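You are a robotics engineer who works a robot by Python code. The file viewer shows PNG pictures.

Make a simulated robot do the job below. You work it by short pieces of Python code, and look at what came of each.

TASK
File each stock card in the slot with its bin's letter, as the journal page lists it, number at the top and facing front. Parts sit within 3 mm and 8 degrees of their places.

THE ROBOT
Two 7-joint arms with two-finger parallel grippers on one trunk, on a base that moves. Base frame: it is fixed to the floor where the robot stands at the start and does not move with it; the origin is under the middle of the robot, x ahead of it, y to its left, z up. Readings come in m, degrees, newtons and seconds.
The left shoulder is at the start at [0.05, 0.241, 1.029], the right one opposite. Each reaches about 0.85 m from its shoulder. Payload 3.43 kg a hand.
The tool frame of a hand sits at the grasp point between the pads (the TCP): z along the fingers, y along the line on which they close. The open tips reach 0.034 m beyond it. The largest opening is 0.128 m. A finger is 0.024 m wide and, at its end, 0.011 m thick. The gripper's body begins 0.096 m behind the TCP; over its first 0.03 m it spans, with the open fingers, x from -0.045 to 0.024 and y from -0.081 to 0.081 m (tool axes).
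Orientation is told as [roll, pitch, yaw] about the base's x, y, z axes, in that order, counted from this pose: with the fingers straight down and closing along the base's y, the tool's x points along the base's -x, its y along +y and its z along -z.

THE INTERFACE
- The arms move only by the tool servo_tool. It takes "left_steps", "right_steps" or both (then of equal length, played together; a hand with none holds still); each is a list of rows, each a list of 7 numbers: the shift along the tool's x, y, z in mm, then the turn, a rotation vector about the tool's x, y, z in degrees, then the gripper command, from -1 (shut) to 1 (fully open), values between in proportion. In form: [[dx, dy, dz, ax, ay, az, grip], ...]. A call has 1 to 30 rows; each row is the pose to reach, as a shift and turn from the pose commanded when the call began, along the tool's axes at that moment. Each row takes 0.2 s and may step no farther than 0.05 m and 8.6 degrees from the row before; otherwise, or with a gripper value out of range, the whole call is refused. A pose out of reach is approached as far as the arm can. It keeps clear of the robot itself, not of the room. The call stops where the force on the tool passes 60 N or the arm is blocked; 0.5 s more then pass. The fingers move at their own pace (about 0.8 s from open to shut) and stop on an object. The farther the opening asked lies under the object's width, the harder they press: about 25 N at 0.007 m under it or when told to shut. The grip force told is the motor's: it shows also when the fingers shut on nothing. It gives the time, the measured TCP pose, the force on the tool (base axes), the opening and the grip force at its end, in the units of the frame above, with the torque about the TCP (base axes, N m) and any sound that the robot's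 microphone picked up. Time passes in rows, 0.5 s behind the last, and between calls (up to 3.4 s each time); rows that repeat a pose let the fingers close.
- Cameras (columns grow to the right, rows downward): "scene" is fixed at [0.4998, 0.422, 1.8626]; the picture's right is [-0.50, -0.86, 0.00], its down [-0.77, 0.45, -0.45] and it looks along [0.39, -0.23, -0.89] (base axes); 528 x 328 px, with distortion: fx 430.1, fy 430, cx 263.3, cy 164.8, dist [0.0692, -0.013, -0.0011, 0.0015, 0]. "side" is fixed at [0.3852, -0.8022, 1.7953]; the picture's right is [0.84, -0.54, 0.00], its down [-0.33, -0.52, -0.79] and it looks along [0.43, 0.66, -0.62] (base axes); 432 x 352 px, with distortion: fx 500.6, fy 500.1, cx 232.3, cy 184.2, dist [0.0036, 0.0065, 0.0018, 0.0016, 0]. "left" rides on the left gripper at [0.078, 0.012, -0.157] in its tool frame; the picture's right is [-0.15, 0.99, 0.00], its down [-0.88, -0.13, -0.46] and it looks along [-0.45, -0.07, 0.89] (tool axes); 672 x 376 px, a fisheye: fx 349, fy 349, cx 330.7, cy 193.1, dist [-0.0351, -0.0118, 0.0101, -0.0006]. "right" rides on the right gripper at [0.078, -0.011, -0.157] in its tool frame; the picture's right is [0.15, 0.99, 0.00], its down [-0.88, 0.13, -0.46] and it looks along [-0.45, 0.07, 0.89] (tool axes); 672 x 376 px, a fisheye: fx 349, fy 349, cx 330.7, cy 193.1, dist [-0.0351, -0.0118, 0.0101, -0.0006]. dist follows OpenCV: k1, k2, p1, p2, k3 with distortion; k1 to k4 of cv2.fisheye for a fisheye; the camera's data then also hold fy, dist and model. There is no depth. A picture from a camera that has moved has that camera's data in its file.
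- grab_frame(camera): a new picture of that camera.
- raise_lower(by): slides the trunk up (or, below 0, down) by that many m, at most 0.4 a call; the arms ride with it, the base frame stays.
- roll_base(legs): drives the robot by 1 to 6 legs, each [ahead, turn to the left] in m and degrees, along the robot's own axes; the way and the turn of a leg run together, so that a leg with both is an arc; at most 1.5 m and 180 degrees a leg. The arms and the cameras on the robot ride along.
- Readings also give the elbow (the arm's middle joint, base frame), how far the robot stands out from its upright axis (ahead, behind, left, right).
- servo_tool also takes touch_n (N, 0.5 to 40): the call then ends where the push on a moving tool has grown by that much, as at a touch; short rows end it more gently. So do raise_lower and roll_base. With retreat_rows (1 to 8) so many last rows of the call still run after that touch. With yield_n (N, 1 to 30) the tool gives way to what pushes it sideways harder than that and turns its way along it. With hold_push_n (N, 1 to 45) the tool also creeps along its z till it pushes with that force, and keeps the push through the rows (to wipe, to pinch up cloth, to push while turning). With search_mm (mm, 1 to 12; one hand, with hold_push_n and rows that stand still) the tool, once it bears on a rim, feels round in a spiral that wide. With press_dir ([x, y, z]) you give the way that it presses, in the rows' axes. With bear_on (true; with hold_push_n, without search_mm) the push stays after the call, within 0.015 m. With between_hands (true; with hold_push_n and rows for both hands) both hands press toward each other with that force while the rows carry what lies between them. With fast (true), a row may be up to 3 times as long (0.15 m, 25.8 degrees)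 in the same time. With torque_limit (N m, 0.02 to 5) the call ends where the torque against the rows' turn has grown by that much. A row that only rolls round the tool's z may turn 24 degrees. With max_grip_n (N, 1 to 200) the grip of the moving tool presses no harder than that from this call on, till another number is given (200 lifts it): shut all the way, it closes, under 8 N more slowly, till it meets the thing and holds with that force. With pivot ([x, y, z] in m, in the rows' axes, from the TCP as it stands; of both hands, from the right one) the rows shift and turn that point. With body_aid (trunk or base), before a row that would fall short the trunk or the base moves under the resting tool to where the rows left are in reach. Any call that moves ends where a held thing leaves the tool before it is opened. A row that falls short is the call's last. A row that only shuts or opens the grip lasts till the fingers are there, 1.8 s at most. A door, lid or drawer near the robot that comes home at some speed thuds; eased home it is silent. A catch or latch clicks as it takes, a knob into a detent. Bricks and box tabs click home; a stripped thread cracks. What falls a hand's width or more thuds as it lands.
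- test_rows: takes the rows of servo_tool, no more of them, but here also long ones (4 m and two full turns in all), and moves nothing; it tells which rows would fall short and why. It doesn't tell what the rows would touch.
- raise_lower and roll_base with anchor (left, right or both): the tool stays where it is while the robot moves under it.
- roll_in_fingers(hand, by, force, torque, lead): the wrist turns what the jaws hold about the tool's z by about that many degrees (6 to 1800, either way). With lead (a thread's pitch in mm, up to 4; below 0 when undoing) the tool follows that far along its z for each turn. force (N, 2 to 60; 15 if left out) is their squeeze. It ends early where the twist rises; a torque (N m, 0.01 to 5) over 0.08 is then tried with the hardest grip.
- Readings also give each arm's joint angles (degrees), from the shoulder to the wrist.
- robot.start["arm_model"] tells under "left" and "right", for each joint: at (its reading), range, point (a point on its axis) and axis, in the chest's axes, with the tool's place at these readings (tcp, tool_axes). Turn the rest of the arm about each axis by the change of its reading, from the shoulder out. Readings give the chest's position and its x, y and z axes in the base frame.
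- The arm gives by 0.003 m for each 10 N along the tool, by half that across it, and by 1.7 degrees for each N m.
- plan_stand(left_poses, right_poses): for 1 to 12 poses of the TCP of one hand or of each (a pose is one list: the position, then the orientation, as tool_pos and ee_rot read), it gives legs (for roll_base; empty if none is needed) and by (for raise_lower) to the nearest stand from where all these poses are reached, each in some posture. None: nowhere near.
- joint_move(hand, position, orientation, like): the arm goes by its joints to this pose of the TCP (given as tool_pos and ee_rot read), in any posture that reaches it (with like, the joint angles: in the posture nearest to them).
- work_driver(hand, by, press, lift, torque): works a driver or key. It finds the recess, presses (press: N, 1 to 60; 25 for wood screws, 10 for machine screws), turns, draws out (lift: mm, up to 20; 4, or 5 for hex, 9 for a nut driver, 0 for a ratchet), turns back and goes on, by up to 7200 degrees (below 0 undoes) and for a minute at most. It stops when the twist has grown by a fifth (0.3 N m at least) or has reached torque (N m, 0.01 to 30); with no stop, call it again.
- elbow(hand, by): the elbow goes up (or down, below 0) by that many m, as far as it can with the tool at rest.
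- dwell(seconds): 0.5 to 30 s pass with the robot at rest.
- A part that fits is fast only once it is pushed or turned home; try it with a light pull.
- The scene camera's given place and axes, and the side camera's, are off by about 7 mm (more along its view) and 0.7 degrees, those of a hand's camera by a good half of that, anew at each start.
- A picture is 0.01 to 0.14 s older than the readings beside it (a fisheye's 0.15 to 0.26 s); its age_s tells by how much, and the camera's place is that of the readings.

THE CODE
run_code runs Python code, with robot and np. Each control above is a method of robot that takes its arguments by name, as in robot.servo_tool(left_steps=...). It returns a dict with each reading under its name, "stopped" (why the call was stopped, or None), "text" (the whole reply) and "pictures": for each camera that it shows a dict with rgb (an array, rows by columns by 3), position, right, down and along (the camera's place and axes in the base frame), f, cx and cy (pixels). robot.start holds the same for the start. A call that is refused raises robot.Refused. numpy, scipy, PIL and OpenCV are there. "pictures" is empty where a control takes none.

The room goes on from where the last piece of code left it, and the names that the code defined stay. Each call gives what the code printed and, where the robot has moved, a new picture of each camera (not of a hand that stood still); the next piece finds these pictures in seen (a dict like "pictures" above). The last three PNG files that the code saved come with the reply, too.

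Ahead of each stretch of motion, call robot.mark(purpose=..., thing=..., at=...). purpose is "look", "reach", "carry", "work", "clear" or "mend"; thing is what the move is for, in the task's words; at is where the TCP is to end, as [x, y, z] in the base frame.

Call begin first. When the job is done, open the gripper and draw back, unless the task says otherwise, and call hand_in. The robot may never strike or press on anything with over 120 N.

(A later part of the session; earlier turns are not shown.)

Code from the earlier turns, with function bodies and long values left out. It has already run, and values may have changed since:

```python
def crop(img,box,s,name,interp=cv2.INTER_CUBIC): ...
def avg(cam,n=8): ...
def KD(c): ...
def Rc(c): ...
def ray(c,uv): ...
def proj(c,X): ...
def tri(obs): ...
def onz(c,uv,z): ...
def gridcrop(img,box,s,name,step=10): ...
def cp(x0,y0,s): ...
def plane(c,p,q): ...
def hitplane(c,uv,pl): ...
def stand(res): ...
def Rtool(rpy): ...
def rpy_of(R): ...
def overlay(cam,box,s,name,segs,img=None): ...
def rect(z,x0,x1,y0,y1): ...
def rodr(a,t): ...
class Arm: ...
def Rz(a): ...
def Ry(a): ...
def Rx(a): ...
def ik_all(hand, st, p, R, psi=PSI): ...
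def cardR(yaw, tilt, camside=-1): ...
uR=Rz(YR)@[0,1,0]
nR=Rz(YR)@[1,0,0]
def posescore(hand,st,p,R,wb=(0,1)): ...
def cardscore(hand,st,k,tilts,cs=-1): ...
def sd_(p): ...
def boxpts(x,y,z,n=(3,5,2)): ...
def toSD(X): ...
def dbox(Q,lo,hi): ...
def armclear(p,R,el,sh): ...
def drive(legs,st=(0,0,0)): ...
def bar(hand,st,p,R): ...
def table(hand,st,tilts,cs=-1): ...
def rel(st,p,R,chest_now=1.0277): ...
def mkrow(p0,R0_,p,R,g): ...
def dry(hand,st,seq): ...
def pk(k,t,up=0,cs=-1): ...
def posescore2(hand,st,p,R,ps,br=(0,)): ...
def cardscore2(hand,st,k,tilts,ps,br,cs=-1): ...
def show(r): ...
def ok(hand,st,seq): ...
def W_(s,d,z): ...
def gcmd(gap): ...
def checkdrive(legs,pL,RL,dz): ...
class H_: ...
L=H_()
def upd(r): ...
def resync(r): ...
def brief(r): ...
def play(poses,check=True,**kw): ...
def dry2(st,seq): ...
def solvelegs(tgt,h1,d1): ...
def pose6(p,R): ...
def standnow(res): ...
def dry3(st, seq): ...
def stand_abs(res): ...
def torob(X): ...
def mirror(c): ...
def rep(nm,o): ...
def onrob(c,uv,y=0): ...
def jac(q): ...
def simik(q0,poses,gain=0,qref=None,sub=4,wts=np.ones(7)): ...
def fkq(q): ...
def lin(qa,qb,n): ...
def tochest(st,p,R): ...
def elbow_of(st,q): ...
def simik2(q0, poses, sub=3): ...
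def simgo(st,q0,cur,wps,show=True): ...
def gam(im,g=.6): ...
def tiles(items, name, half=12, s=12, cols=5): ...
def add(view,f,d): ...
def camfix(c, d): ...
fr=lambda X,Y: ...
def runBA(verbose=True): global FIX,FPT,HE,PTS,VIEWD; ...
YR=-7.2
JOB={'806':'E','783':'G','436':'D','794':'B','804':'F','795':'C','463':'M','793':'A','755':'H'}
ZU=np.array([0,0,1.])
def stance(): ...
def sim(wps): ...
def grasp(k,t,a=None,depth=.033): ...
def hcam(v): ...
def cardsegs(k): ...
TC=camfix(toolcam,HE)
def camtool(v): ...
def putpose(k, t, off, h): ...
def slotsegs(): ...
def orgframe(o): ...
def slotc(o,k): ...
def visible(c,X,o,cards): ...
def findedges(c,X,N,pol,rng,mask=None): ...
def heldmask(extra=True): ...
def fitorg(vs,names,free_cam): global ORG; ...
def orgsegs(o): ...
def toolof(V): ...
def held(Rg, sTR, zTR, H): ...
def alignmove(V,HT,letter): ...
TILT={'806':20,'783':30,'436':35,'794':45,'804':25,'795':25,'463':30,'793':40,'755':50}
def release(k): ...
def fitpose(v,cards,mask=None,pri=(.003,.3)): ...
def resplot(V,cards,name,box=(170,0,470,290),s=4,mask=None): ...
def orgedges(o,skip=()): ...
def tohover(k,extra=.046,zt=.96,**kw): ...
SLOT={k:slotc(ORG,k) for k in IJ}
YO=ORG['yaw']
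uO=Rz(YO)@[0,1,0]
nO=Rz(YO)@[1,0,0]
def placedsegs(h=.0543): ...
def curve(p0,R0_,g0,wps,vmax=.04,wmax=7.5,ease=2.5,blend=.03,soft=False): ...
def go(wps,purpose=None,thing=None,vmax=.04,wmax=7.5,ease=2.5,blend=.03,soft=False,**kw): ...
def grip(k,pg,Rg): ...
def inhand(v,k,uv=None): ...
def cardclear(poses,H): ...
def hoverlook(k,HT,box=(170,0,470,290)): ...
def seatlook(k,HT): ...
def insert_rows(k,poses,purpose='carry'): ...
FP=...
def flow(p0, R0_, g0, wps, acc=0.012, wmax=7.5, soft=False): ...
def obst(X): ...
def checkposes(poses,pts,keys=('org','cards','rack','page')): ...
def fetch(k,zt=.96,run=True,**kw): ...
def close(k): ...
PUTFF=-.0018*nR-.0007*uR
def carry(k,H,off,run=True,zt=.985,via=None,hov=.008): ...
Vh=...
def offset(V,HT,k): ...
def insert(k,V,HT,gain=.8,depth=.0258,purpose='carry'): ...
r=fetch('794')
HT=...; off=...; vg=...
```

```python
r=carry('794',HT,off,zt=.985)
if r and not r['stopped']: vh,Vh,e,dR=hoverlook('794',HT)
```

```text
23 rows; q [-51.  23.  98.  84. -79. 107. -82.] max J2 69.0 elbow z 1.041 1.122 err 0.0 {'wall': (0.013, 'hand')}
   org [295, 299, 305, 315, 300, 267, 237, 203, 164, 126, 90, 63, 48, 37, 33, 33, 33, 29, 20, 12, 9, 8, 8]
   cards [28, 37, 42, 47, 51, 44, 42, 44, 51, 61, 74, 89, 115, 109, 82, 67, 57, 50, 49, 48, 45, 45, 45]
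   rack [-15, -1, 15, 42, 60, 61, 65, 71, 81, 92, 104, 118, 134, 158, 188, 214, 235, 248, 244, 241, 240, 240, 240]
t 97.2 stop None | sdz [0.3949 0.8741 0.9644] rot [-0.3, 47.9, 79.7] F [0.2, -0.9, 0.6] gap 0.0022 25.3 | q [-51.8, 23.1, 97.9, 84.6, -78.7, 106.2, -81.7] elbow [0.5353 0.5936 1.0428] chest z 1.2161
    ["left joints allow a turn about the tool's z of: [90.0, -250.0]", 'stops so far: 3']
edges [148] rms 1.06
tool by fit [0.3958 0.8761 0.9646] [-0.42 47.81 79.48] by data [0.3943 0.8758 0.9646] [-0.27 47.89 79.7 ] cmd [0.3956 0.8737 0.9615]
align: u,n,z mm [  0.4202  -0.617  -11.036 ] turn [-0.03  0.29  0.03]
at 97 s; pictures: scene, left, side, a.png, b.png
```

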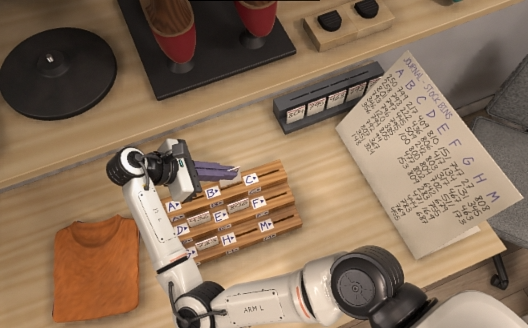

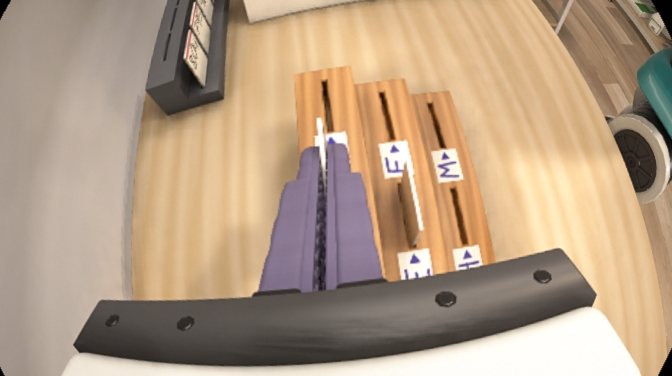

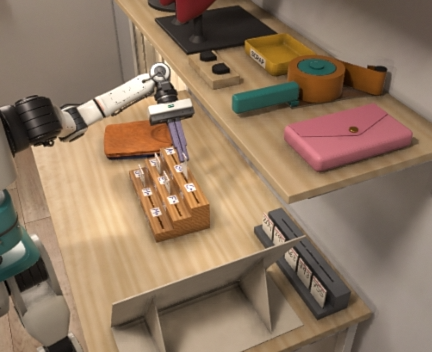

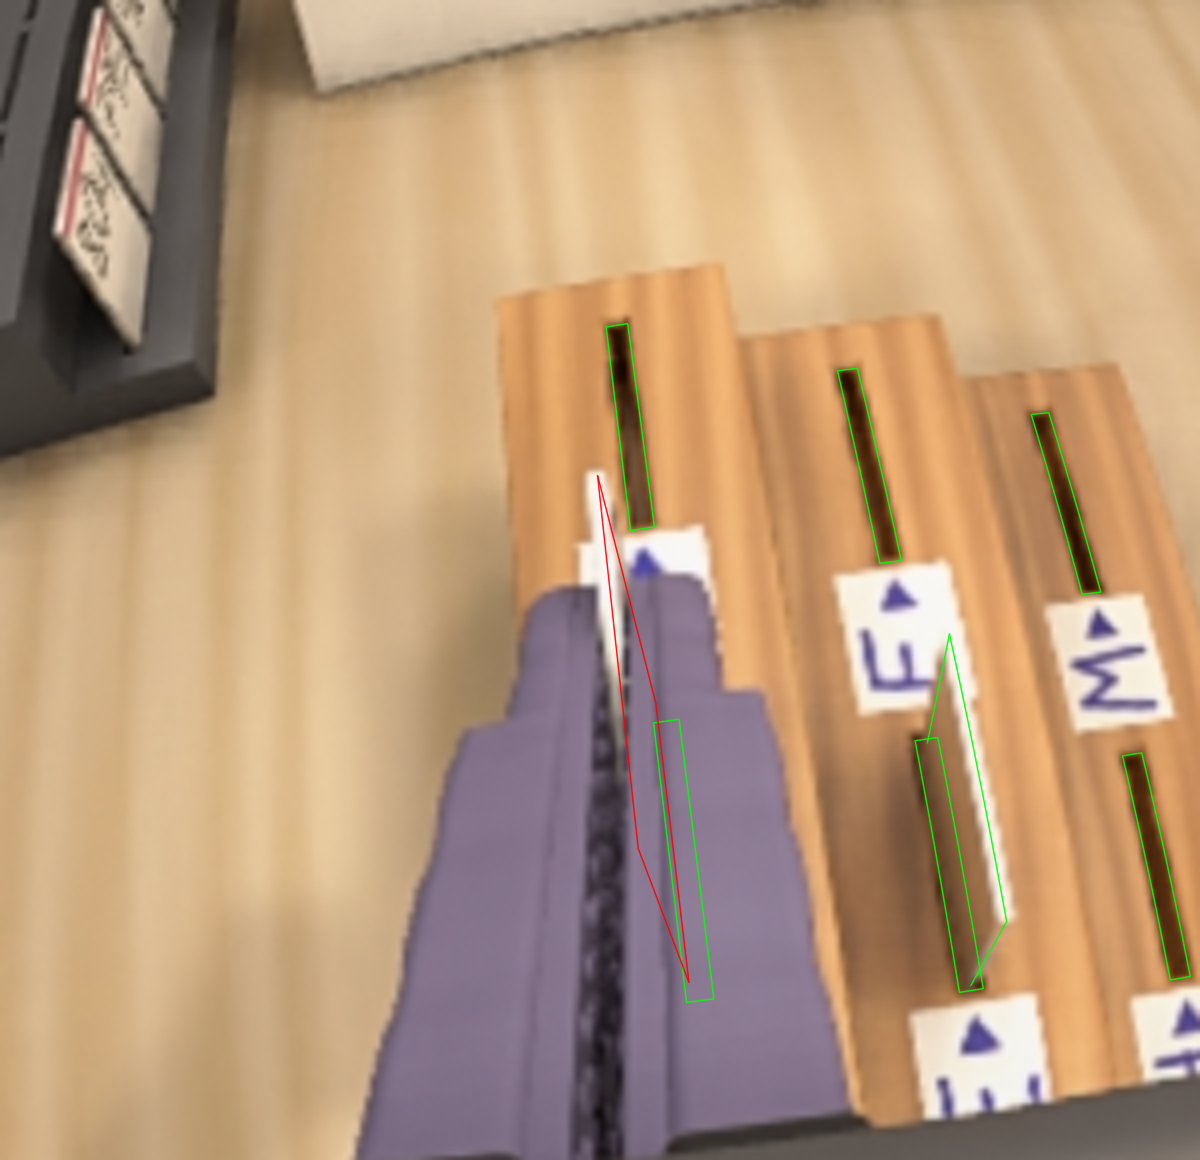

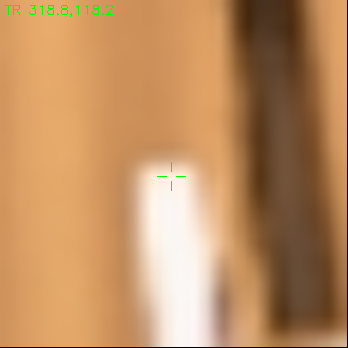

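```python
HT=HT+(-.0004*uO)@L.cR
r=insert('794',Vh,HT); vs,Vs,e2=seatlook('794',HT)
```

```text
offset u,n,z [  0.7041  -1.009  -11.0135]
t 100.0 stop None | sdz [0.3961 0.8737 0.9262] rot [-0.4, 47.8, 79.6] F [0.0, -0.4, 2.7] gap 0.0022 25.0 | q [-49.8, 21.8, 94.1, 81.9, -81.3, 103.8, -86.6] elbow [0.5304 0.5899 1.0365] chest z 1.2162
    ["left joints allow a turn about the tool's z of: [80.0, -260.0]", 'stops so far: 3']
went down 0.03820000000000001 of 0.03681347614380388
edges [168] rms 1.25
align: u,n,z mm [ 0.1816 -0.1825 26.5904] turn [-0.12  0.24  0.02]
at 100 s; pictures: scene, left, side, b.png
```

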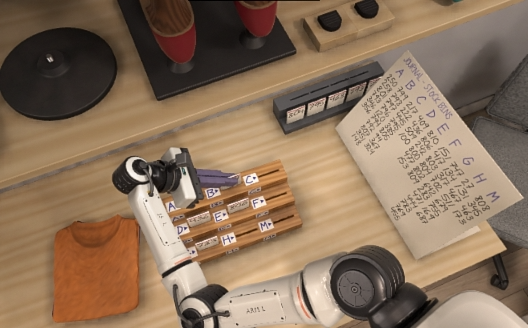

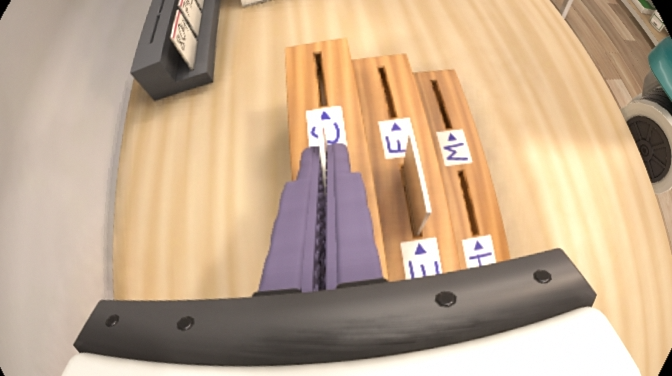

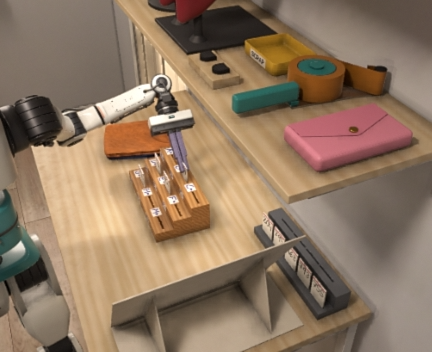

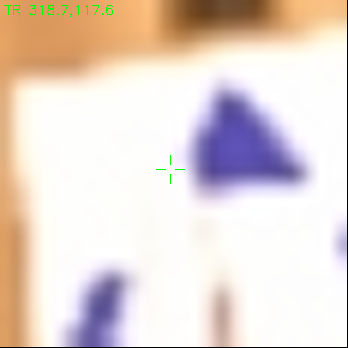

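```python
GOPEN=gcmd(.0125)
FP=np.vstack([boxpts((-.012,.012),(-.0178,.0178),(-.01,.034),(2,2,4)),boxpts((-.012,.012),(-.03,.03),(-.09,-.01),(2,2,5))])
PICKFF=-.0008*nR-.0003*uR
def fetch(k,zt=.95,run=True,**kw):
    pg,Rg,off=grasp(k,TILT[k],**kw); pg=pg+PICKFF; p0=L.cp.copy(); zt=max(zt,p0[2]+.05); ph=pg+.058*ZU
    wps=[(p0+.036*ZU,L.cR,GOPEN,.005,.025),(np.array([p0[0],p0[1],zt]),L.cR,GOPEN,.04,.035),(W_(.21,.995,.955),Rg,GOPEN,.08,.042),
         (ph+.015*uR,Rg,GOPEN,.02,.035),(pg+.038*ZU,Rg,GOPEN,.01,.016),(pg,Rg,GOPEN,0,.014)]
    poses=flow(L.cp,L.cR,GOPEN,wps); good=checkposes(poses,FP)
    if run and good:
        robot.mark(purpose='reach',thing=f'stock card {k}',at=[float(v) for v in pg]); r=play(poses)
        return r
    print('not run')
r=release('794')
r=fetch('804')
if r and not r['stopped']: vg,HT,off=close('804')
```

```text
t 100.8 stop None | sdz [0.3962 0.8742 0.9256] rot [-0.4, 47.8, 79.6] F [0.8, -0.6, -0.7] gap 0.0122 0.0 | q [-49.7, 21.7, 94.1, 81.9, -81.4, 103.7, -86.7] elbow [0.5296 0.5892 1.0352] chest z 1.2161
    ["left joints allow a turn about the tool's z of: [80.0, -260.0]", 'stops so far: 3']
17 rows; q [-30.  61.  44.  65. -91.  72. -61.] max J2 62.0 elbow z 1.037 1.102 err 0.0 {}
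   org [25, 42, 65, 66, 62, 61, 68, 81, 100, 116, 125, 130, 132, 129, 125, 121, 120]
   cards [12, 12, 17, 11, 34, 59, 92, 91, 68, 45, 32, 25, 18, 16, 16, 16, 16]
   rack [252, 260, 272, 243, 207, 172, 139, 110, 84, 63, 50, 40, 28, 15, 6, 6, 6]
t 104.7 stop None | sdz [0.1396 1.0242 0.8684] rot [-0.1, 29.9, 82.6] F [0.4, -0.4, 0.4] gap 0.0122 0.0 | q [-31.8, 61.7, 44.2, 64.4, -89.5, 71.4, -60.8] elbow [0.411  0.7691 1.0964] chest z 1.2169
    ["left joints allow a turn about the tool's z of: [110.0, -230.0]", 'stops so far: 3']
t 105.4 stop None | sdz [0.1389 1.0247 0.868 ] rot [0.0, 29.9, 82.6] F [-1.7, -0.3, -0.1] gap 0.002 24.9 | q [-31.8, 61.7, 44.1, 64.4, -89.4, 71.5, -60.9] elbow [0.411  0.7691 1.0964] chest z 1.2169
    ["left joints allow a turn about the tool's z of: [110.0, -230.0]", 'stops so far: 3']
by data [0.1383 1.026  0.866 ] [-0.03 29.8  82.47] cmd [0.1389 1.0225 0.8655] [ 0.  30.  82.8]
corner px [317.4 118.7] model [317.5 119.4] contrast 91.0
TR from tool: s,d,z -0.0371 -0.0002 -0.0029 centre -0.010100000000000001
at 105 s; pictures: scene, left, side, a.png
```

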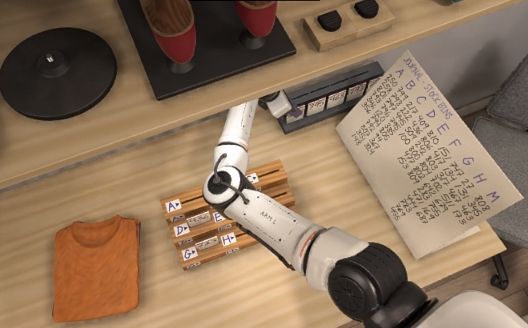

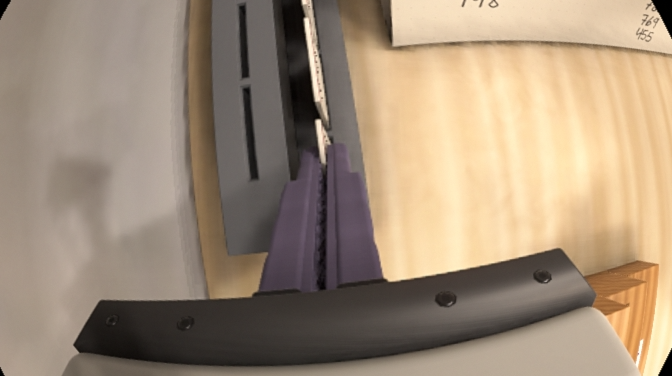

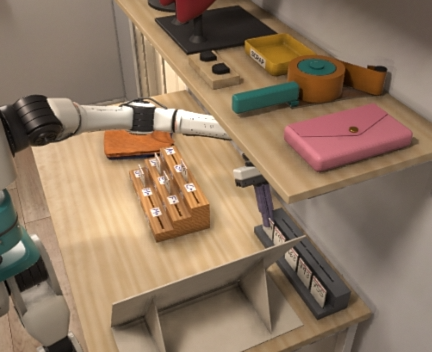

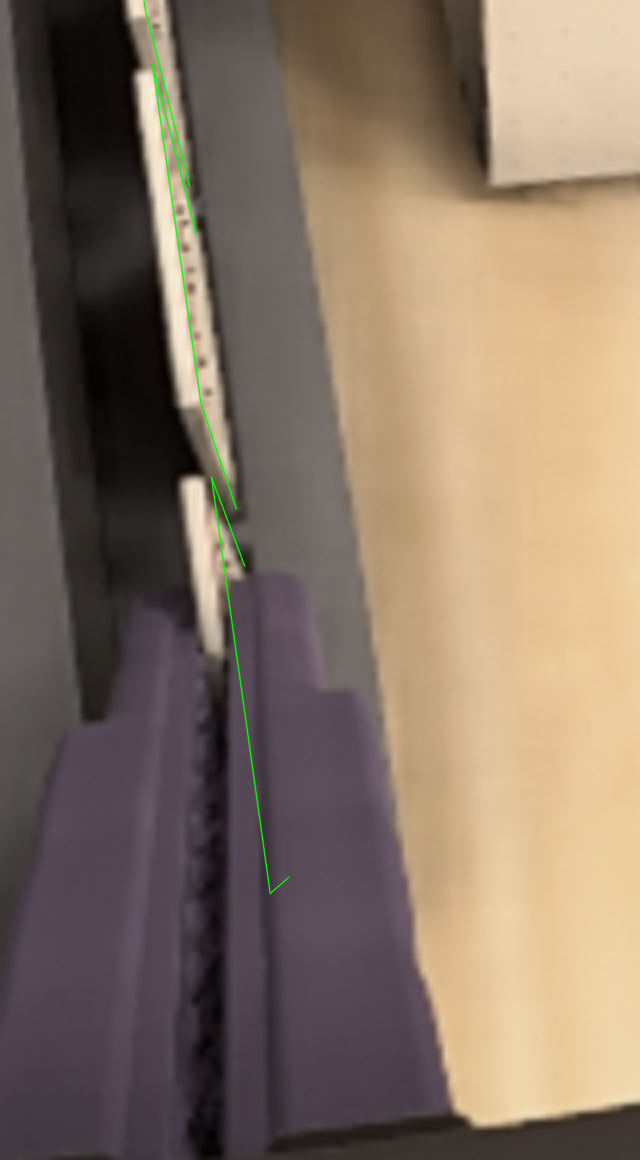

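```python
PICKFF=-.002*nR
PUTFF=-.0022*nR-.0005*uR
def carry(k,H,off,run=True,zt=.985,via=None,hov=.006,relief=0):
    t=TILT[k]; ph,Rh=putpose(k,t,off,hov); ph=ph+PUTFF; p0=L.cp.copy()+relief*nR; Rg=L.cR
    Rh=Rz(YO-YR)@cardR(YR,t)
    wps=[(p0+.024*ZU,Rg,-1,.003,.014)]+(via if via is not None else [(np.array([p0[0],p0[1],zt]),Rg,-1,.04,.035)])+[(np.array([ph[0],ph[1],max(zt,ph[2]+.025)]),Rh,-1,.03,.042),(ph+.015*ZU,Rh,-1,0,.03),(ph,Rh,-1,0,.008)]
    poses=flow(L.cp,L.cR,-1,wps,soft=True)
    e=np.vstack([np.linspace(H[2],H[3],7),np.linspace(H[1],H[2],5),np.linspace(H[0],H[3],5),FP]); good=checkposes(poses,e)
    if run and good:
        robot.mark(purpose='carry',thing=f'stock card {k} to slot {JOB[k]}',at=[float(v) for v in ph]); return play(poses)
    print('not run')
p0=L.cp.copy()
r=carry('804',HT,off,zt=.977,relief=-.001,via=[(p0+.06*ZU,L.cR,-1,.03,.03),(W_(.20,.945,.977),L.cR,-1,.05,.04)])
if r and not r['stopped']: vh,Vh,e,dR=hoverlook('804',HT)
```

```text
17 rows; q [-53.  18.  83. 119. -93.  95. -57.] max J2 63.0 elbow z 1.042 1.107 err 0.0 {}
   org [122, 126, 131, 132, 112, 77, 43, 21, 21, 22, 30, 28, 18, 10, 7, 6, 6]
   cards [10, 10, 10, 17, 47, 85, 125, 105, 79, 63, 48, 46, 46, 46, 46, 46, 46]
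   rack [-12, 1, 18, 31, 58, 89, 115, 143, 175, 205, 224, 221, 218, 216, 215, 215, 215]
t 108.9 stop None | sdz [0.2925 0.8158 0.9354] rot [-0.3, 29.8, 79.6] F [0.2, 0.5, -0.1] gap 0.0019 25.7 | q [-52.7, 18.0, 83.8, 119.2, -93.1, 96.0, -56.3] elbow [0.5377 0.5664 1.0399] chest z 1.2156
    ["left joints allow a turn about the tool's z of: [110.0, -230.0]", 'stops so far: 3']
edges [88] rms 1.1
tool by fit [0.2927 0.8157 0.9345] [-0.41 29.6  79.38] by data [0.2922 0.8161 0.9327] [-0.31 29.73 79.57] cmd [0.2931 0.8137 0.9318]
align: u,n,z mm [ 0.9051  0.153  -8.6215] turn [-0.14  0.39  0.24]
at 109 s; pictures: scene, left, side, a.png, b.png
```

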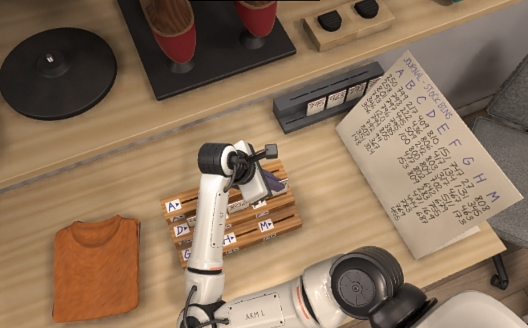

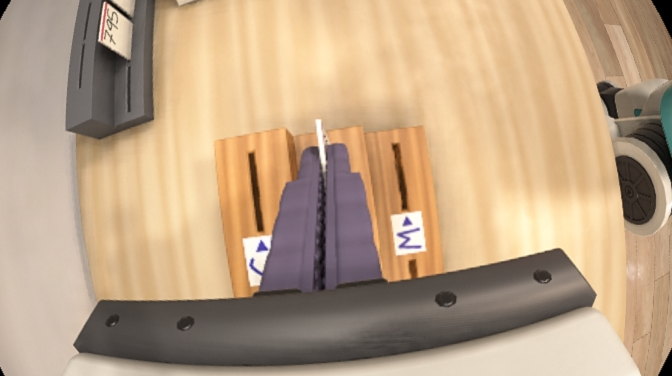

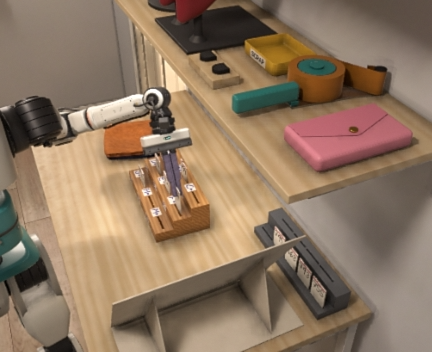

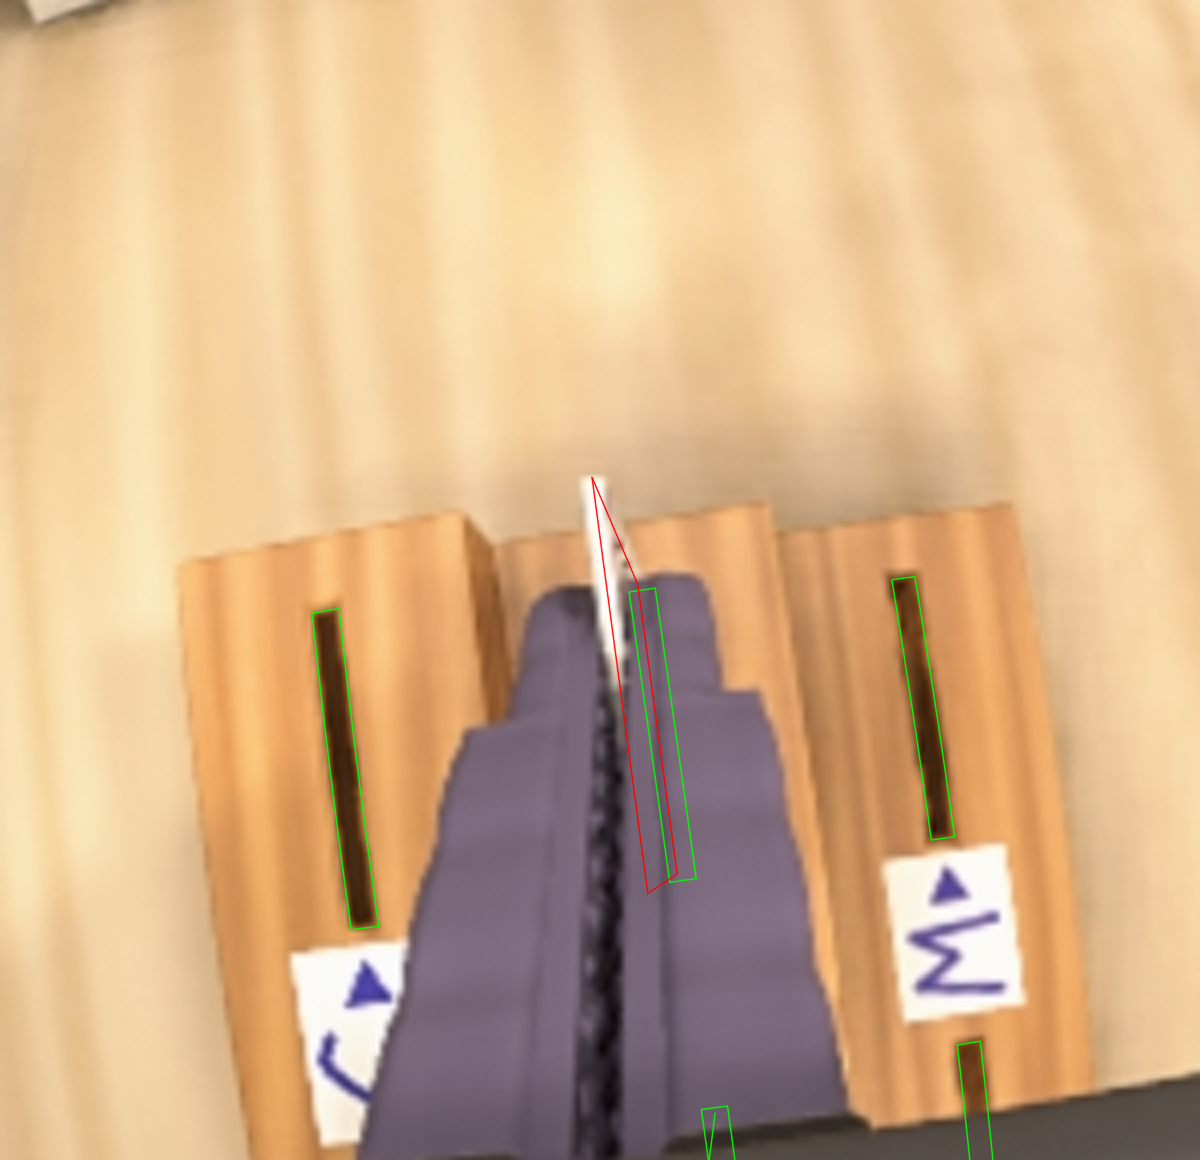

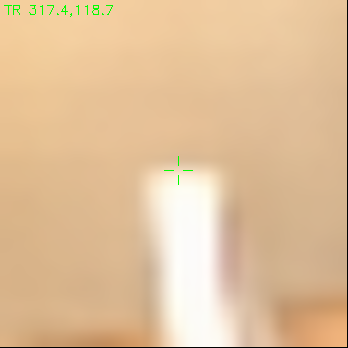

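```python
r=insert('804',Vh,HT); vs,Vs,e2=seatlook('804',HT)
```

```text
offset u,n,z [ 0.61   -0.3277 -8.5875]
t 112.1 stop stopped in row 12 (left hand): the force on the tool changed by as much as was asked; the commanded pose now lies on the row's line, as far along as the tool got | sdz [0.294  0.8144 0.9019] rot [-0.4, 29.7, 79.7] F [0.2, 0.0, 0.4] gap 0.0019 25.1 | q [-51.4, 15.5, 79.5, 117.2, -96.6, 92.8, -60.3] elbow [0.5353 0.5544 1.0282] chest z 1.2156
    ["left joints allow a turn about the tool's z of: [110.0, -230.0]", 'stops so far: 3', "stopped in row 12 (left hand): the force on the tool changed by as much as was asked; the commanded pose now lies on the row's line, as far along as the tool got"]
went down 0.033499999999999974 of 0.034387490327287565
edges [88] rms 1.11
align: u,n,z mm [-1.2121  0.9093 24.2678] turn [-0.02  0.46  0.15]
at 112 s; pictures: scene, left, side, b.png
```

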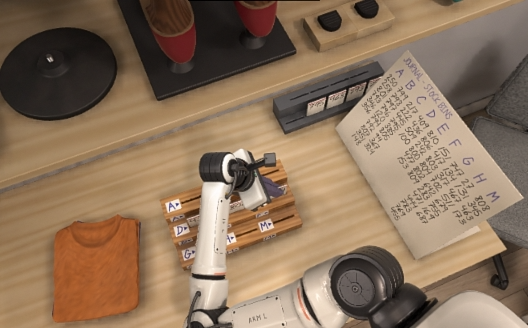

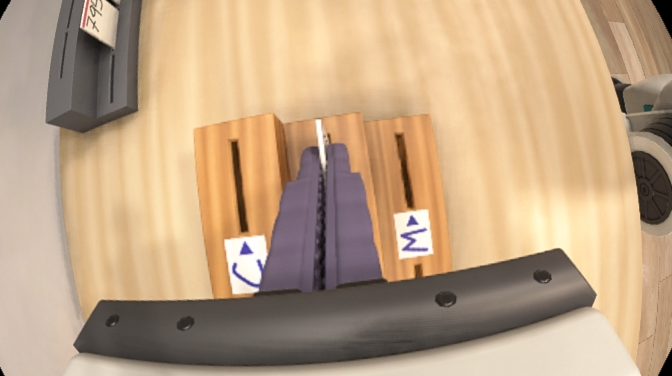

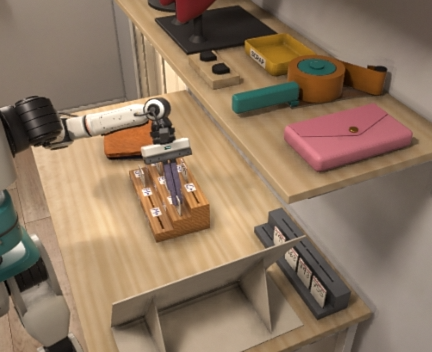

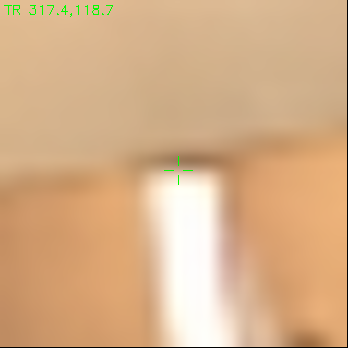

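```python
def fetch(k,zt=.95,run=True,via=(.20,.99,.945),**kw):
    pg,Rg,off=grasp(k,TILT[k],**kw); pg=pg+PICKFF; p0=L.cp.copy(); zt=max(zt,p0[2]+.055); ph=pg+.058*ZU
    wps=[(p0+.04*ZU,L.cR,GOPEN,.005,.025),(np.array([p0[0],p0[1],zt]),L.cR,GOPEN,.04,.035),(W_(*via),Rg,GOPEN,.08,.042),
         (ph+.015*uR,Rg,GOPEN,.02,.035),(pg+.038*ZU,Rg,GOPEN,.01,.016),(pg,Rg,GOPEN,0,.014)]
    poses=flow(L.cp,L.cR,GOPEN,wps); good=checkposes(poses,FP)
    if run and good:
        robot.mark(purpose='reach',thing=f'stock card {k}',at=[float(v) for v in pg]); r=play(poses)
        return r
    print('not run')
r=release('804')
r=fetch('795',via=(.17,.985,.945))
if r and not r['stopped']: vg,HT,off=close('795')
```

```text
t 112.8 stop None | sdz [0.294  0.8143 0.9019] rot [-0.4, 29.7, 79.7] F [-0.3, 0.1, -0.7] gap 0.0132 0.0 | q [-51.4, 15.5, 79.5, 117.2, -96.6, 92.8, -60.3] elbow [0.5353 0.5544 1.0282] chest z 1.2156
    ["left joints allow a turn about the tool's z of: [110.0, -230.0]", 'stops so far: 3']
17 rows; q [-18.  66.  27.  63. -89.  67. -55.] max J2 68.0 elbow z 1.03 1.112 err 0.0 {'cards': (0.046, 'hand')}
   org [12, 17, 39, 44, 42, 44, 61, 93, 118, 141, 160, 170, 173, 170, 165, 160, 158]
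   cards [12, 12, 17, 19, 41, 79, 110, 91, 65, 44, 30, 25, 18, 15, 15, 15, 15]
   rack [213, 220, 232, 210, 178, 148, 117, 89, 72, 58, 49, 41, 29, 17, 7, 7, 7]
t 116.7 stop None | sdz [0.0768 1.0206 0.8699] rot [-0.2, 29.9, 82.7] F [-0.5, -0.4, 0.0] gap 0.0132 0.1 | q [-21.0, 67.7, 27.6, 63.0, -86.8, 66.0, -54.6] elbow [0.3759 0.786  1.1077] chest z 1.2156
    ["left joints allow a turn about the tool's z of: [110.0, -230.0]", 'stops so far: 3']
t 117.4 stop None | sdz [0.0747 1.0216 0.8687] rot [-0.4, 29.9, 82.7] F [1.1, -0.5, -0.2] gap 0.0023 25.0 | q [-21.0, 67.7, 27.6, 63.0, -86.8, 65.9, -54.7] elbow [0.3787 0.7844 1.105 ] chest z 1.2156
    ["left joints allow a turn about the tool's z of: [110.0, -230.0]", 'stops so far: 3']
by data [0.0759 1.0231 0.8683] [-0.31 29.78 82.63] cmd [0.0749 1.0213 0.8655] [ 0.  30.  82.8]
corner px [317.7 118.8] model [317.5 117.1] contrast 89.0
TR from tool: s,d,z -0.0376 0.0 -0.0052 centre -0.010600000000000002
at 117 s; pictures: scene, left, side, a.png
```

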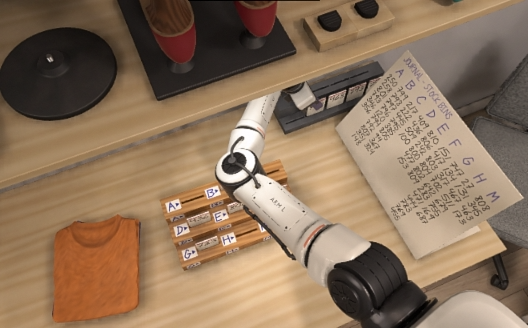

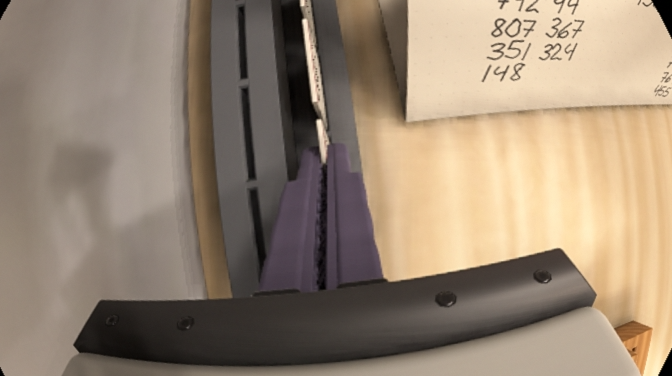

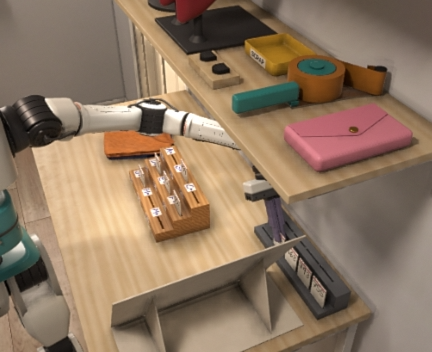

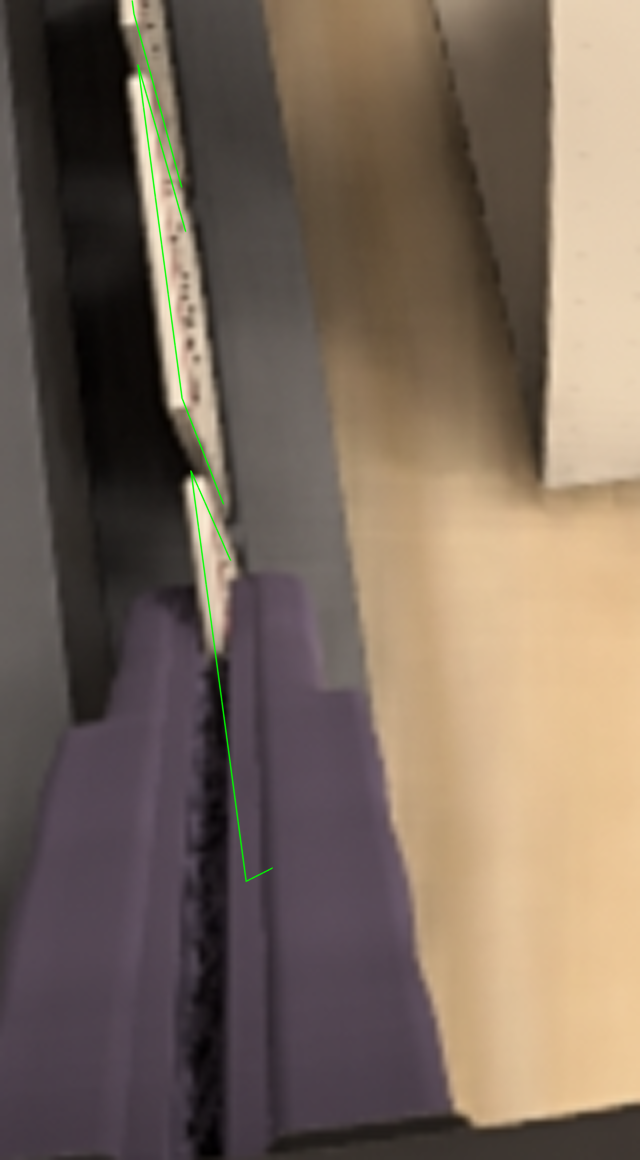

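```python
p0=L.cp.copy(); PUTFF=-.002*nR-.0005*uR
r=carry('795',HT,off,zt=.985,via=[(p0+.06*ZU,L.cR,-1,.03,.03),(W_(.18,.955,.982),L.cR,-1,.05,.04)])
if r and not r['stopped']: vh,Vh,e,dR=hoverlook('795',HT,(220,40,520,300))
```

```text
17 rows; q [-51.  29.  87. 109. -92. 100. -56.] max J2 69.0 elbow z 1.048 1.12 err 0.0 {}
   org [161, 166, 173, 176, 156, 121, 87, 54, 33, 29, 30, 27, 18, 10, 7, 6, 6]
   cards [10, 10, 10, 18, 48, 84, 123, 128, 98, 76, 59, 46, 46, 46, 44, 44, 44]
   rack [-15, -1, 15, 29, 48, 71, 96, 116, 136, 158, 177, 188, 184, 180, 179, 178, 178]
t 120.9 stop None | sdz [0.2914 0.8697 0.9659] rot [-0.1, 29.7, 79.7] F [-0.2, 0.6, -1.0] gap 0.0019 25.0 | q [-49.7, 29.1, 87.7, 108.4, -92.6, 101.5, -55.9] elbow [0.5201 0.6273 1.0442] chest z 1.2154
    ["left joints allow a turn about the tool's z of: [110.0, -230.0]", 'stops so far: 3']
edges [78] rms 1.02
tool by fit [0.2907 0.871  0.9681] [-0.18 29.8  79.61] by data [0.2917 0.8717 0.9678] [-0.1  29.77 79.59] cmd [0.2908 0.868  0.9641]
align: u,n,z mm [ 0.5692 -1.0237 -9.9163] turn [0.05 0.15 0.12]
at 121 s; pictures: scene, left, side, a.png, b.png
```

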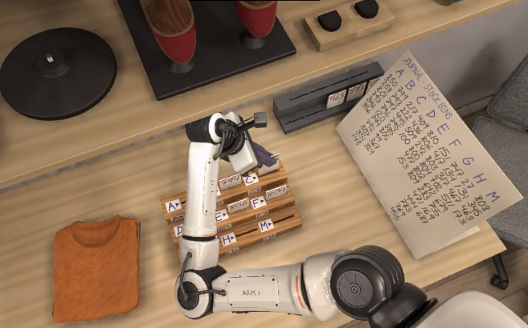

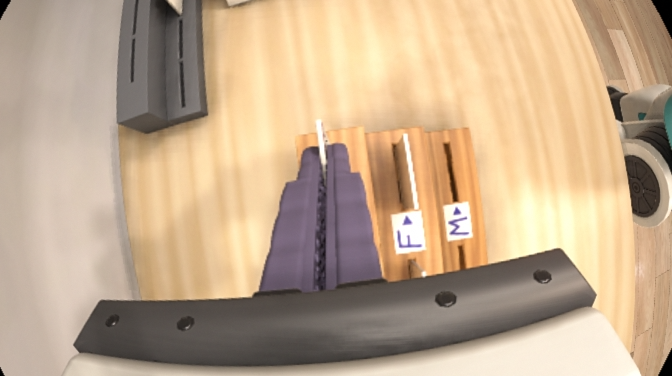

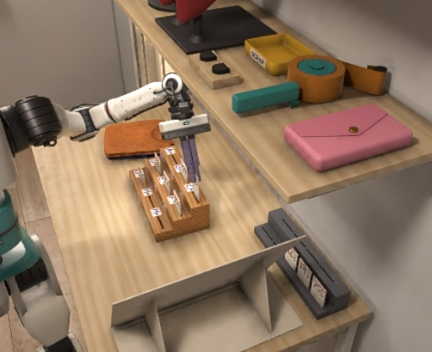

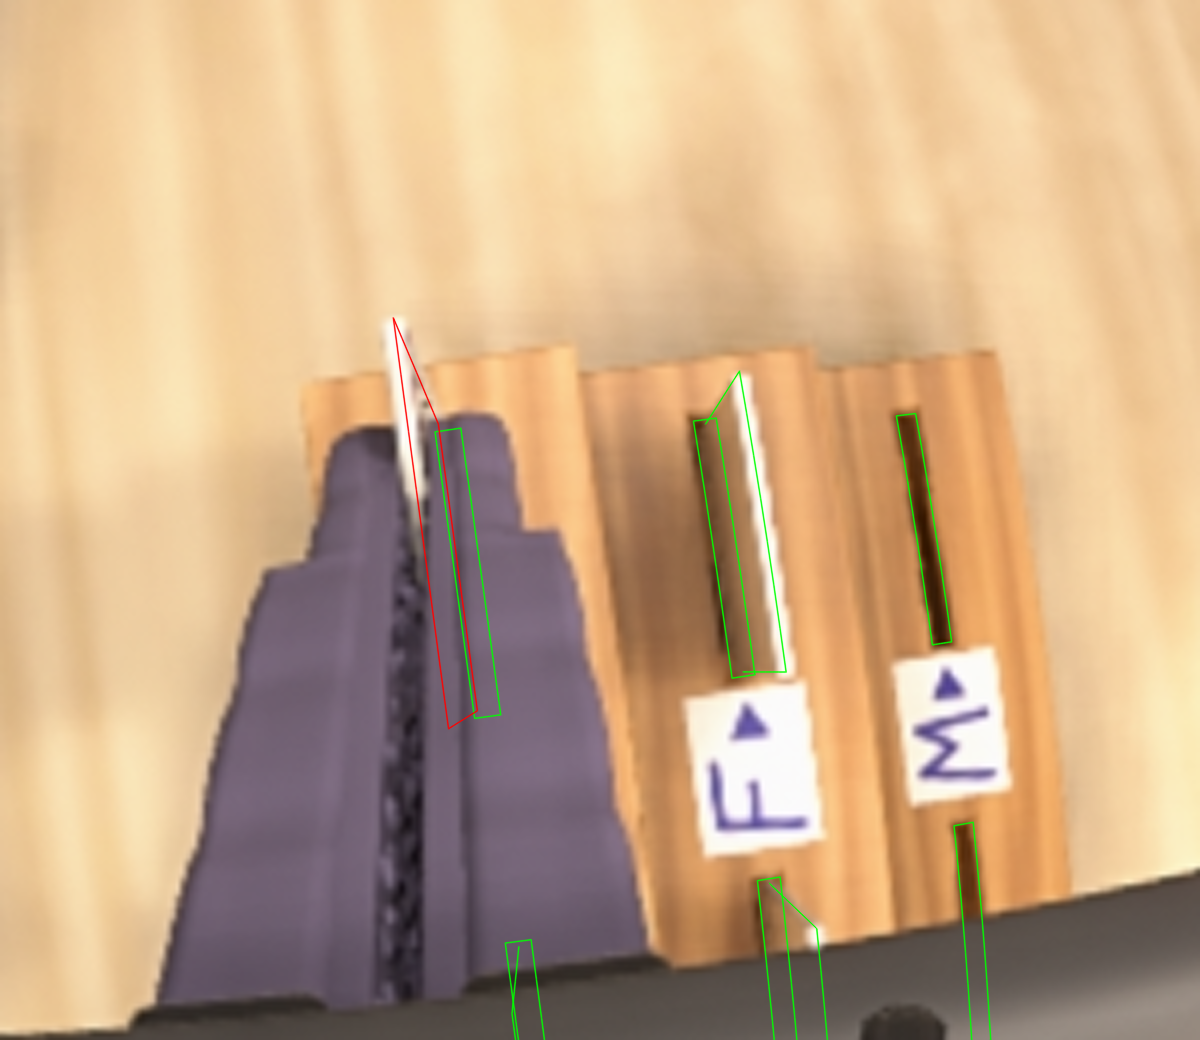

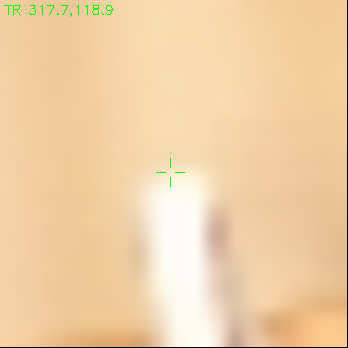

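```python
r=insert('795',Vh,HT,gain=.7); vs,Vs,e2=seatlook('795',HT)
```

```text
offset u,n,z [ 0.6006 -1.2368 -9.9205]
t 124.2 stop stopped in row 12 (left hand): the force on the tool changed by as much as was asked; the commanded pose now lies on the row's line, as far along as the tool got | sdz [0.2918 0.8678 0.9322] rot [-0.2, 29.7, 79.8] F [0.9, 0.3, 0.4] gap 0.0019 24.9 | q [-48.5, 26.3, 83.4, 107.5, -95.5, 98.0, -59.4] elbow [0.52   0.6133 1.037 ] chest z 1.2153
    ["left joints allow a turn about the tool's z of: [110.0, -230.0]", 'stops so far: 3', "stopped in row 12 (left hand): the force on the tool changed by as much as was asked; the commanded pose now lies on the row's line, as far along as the tool got"]
went down 0.03369999999999995 of 0.03572046259921598
edges [76] rms 0.97
align: u,n,z mm [-0.3507  0.6648 26.9101] turn [-0.06  0.06  0.11]
at 124 s; pictures: scene, left, side, b.png
```

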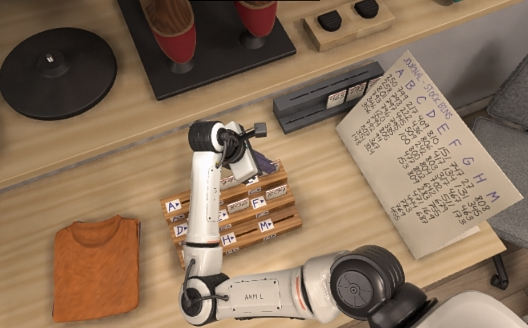

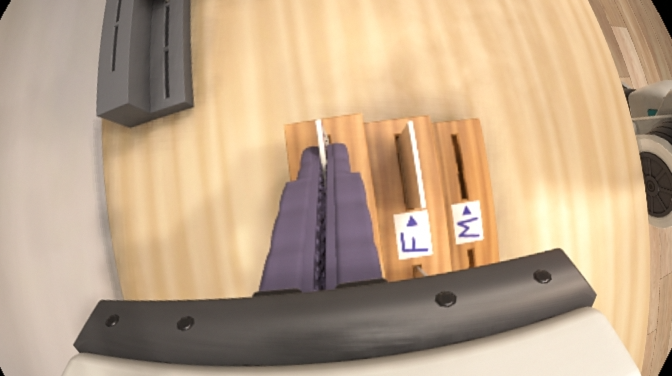

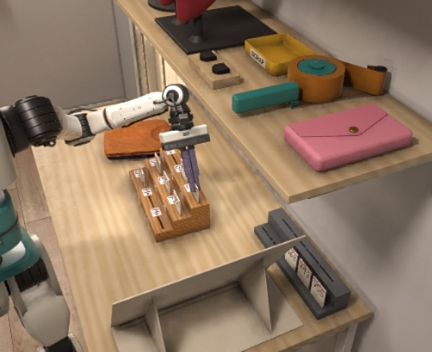

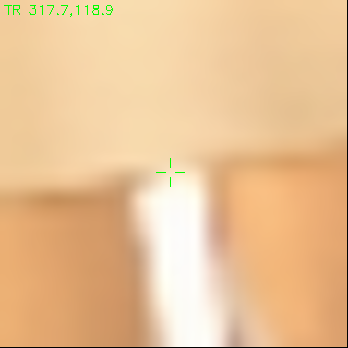

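```python
PICKFF=-.0015*nR
r=release('795')
r=fetch('463',via=(.14,1.0,.955))
if r and not r['stopped']: vg,HT,off=close('463')
```

```text
t 125.0 stop None | sdz [0.2917 0.8677 0.9321] rot [-0.2, 29.7, 79.8] F [0.3, -0.3, 0.4] gap 0.013 0.0 | q [-48.5, 26.3, 83.4, 107.5, -95.5, 98.0, -59.4] elbow [0.52   0.6133 1.037 ] chest z 1.2154
    ["left joints allow a turn about the tool's z of: [110.0, -230.0]", 'stops so far: 3']
18 rows; q [  1.  65.  12.  57. -89.  64. -56.] max J2 69.0 elbow z 1.036 1.11 err 0.0 {}
   org [27, 44, 68, 73, 67, 75, 99, 126, 148, 171, 190, 205, 212, 213, 210, 205, 201, 200]
   cards [12, 12, 17, 18, 31, 62, 91, 120, 92, 66, 43, 31, 25, 17, 15, 15, 15, 15]
   rack [188, 198, 214, 198, 165, 133, 107, 89, 76, 65, 55, 48, 40, 28, 16, 7, 6, 6]
   page [269, 277, 289, 274, 246, 217, 189, 158, 130, 102, 76, 59, 49, 42, 40, 39, 39, 39]
t 128.8 stop None | sdz [0.0124 1.0219 0.8665] rot [-0.1, 35.0, 82.7] F [0.2, -0.6, -0.4] gap 0.013 0.0 | q [-0.3, 66.5, 10.8, 56.9, -87.1, 63.3, -55.4] elbow [0.3364 0.7906 1.0917] chest z 1.2131
    ["left joints allow a turn about the tool's z of: [110.0, -230.0]", 'stops so far: 3']
t 129.6 stop None | sdz [0.0124 1.022  0.8664] rot [-0.1, 35.0, 82.8] F [-0.3, 0.6, 0.0] gap 0.0019 25.0 | q [-0.3, 66.5, 10.8, 56.9, -87.1, 63.3, -55.4] elbow [0.3364 0.7906 1.0917] chest z 1.2131
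    ["left joints allow a turn about the tool's z of: [110.0, -230.0]", 'stops so far: 3']
by data [0.0117 1.023  0.8673] [-0.06 34.86 82.62] cmd [0.0124 1.0217 0.8648] [ 0.  35.  82.8]
corner px [318.2 120.3] model [318.1 119. ] contrast 93.0
TR from tool: s,d,z -0.0379 -0.0001 -0.0042 centre -0.010900000000000003
at 130 s; pictures: scene, left, side, a.png
```

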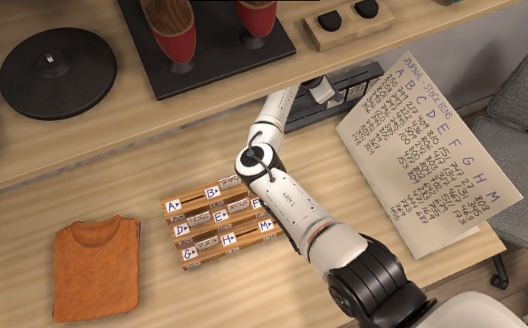

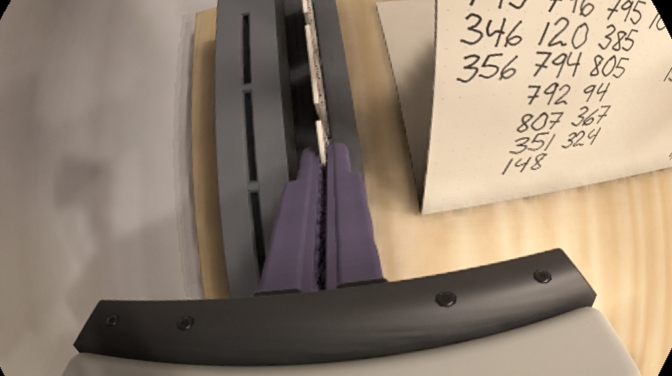

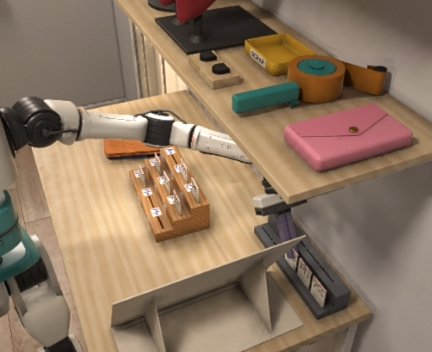

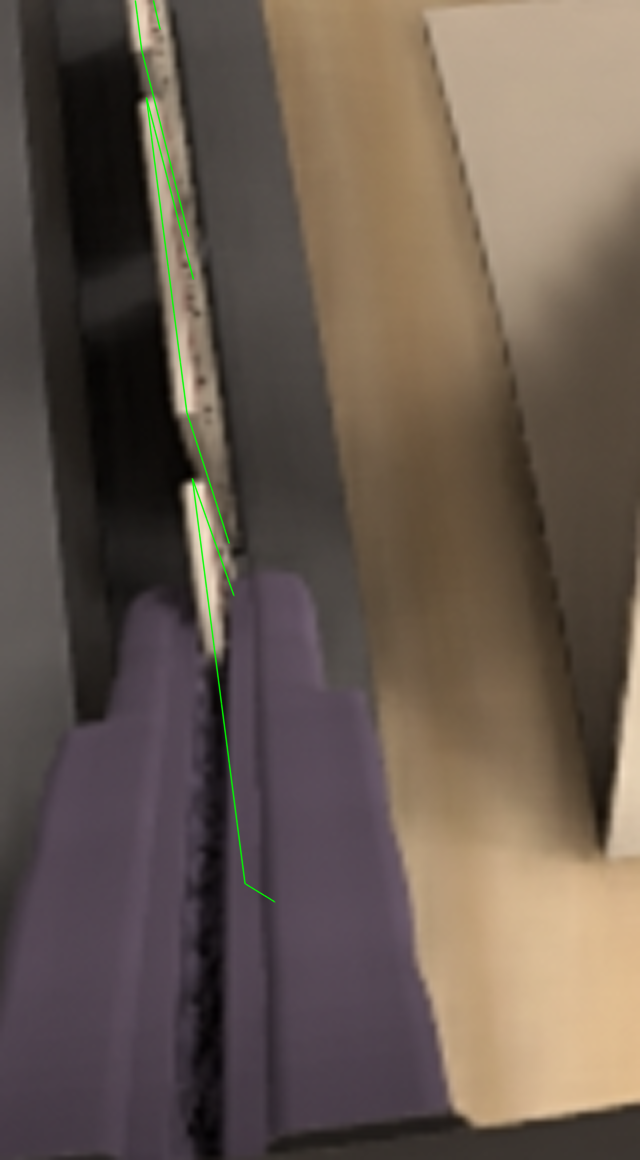

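```python
p0=L.cp.copy()
r=carry('463',HT,off,zt=.935,via=[(p0+.06*ZU,L.cR,-1,.03,.03),(W_(.11,.97,.945),L.cR,-1,.06,.04),(W_(.17,.775,.94),cardR(YO,35),-1,.09,.042)])
if r and not r['stopped']: vh,Vh,e,dR=hoverlook('463',HT,(130,40,430,300))
```

```text
21 rows; q [-57.   6.  78. 125. -90.  87. -64.] max J2 71.0 elbow z 1.038 1.117 err 0.0 {}
   org [201, 206, 212, 217, 195, 166, 131, 101, 86, 76, 60, 34, 21, 25, 28, 26, 18, 10, 7, 6, 6]
   cards [11, 11, 11, 18, 50, 88, 124, 104, 92, 81, 71, 52, 40, 30, 34, 35, 29, 25, 24, 24, 24]
   rack [-15, -2, 14, 28, 43, 57, 74, 100, 133, 168, 202, 230, 244, 252, 261, 263, 262, 261, 260, 259, 259]
   page [39, 39, 40, 45, 42, 53, 74, 91, 100, 111, 126, 150, 182, 211, 232, 238, 237, 235, 235, 234, 234]
t 133.9 stop None | sdz [0.2959 0.7609 0.9041] rot [-0.1, 34.8, 79.7] F [0.7, 0.5, -1.4] gap 0.0016 25.2 | q [-50.3, 4.2, 81.9, 124.6, -93.4, 94.0, -63.8] elbow [0.5263 0.496  1.016 ] chest z 1.2142
    ["left joints allow a turn about the tool's z of: [100.0, -240.0]", 'stops so far: 3']
edges [24] rms 0.52
tool by fit [0.2965 0.7623 0.9049] [-0.23 34.82 79.56] by data [0.2957 0.7621 0.9044] [-0.14 34.85 79.64] cmd [0.2967 0.7599 0.9031]
align: u,n,z mm [ 0.7309 -0.4364 -7.7348] turn [-0.01  0.19  0.13]
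at 134 s; pictures: scene, left, side, a.png, b.png
```

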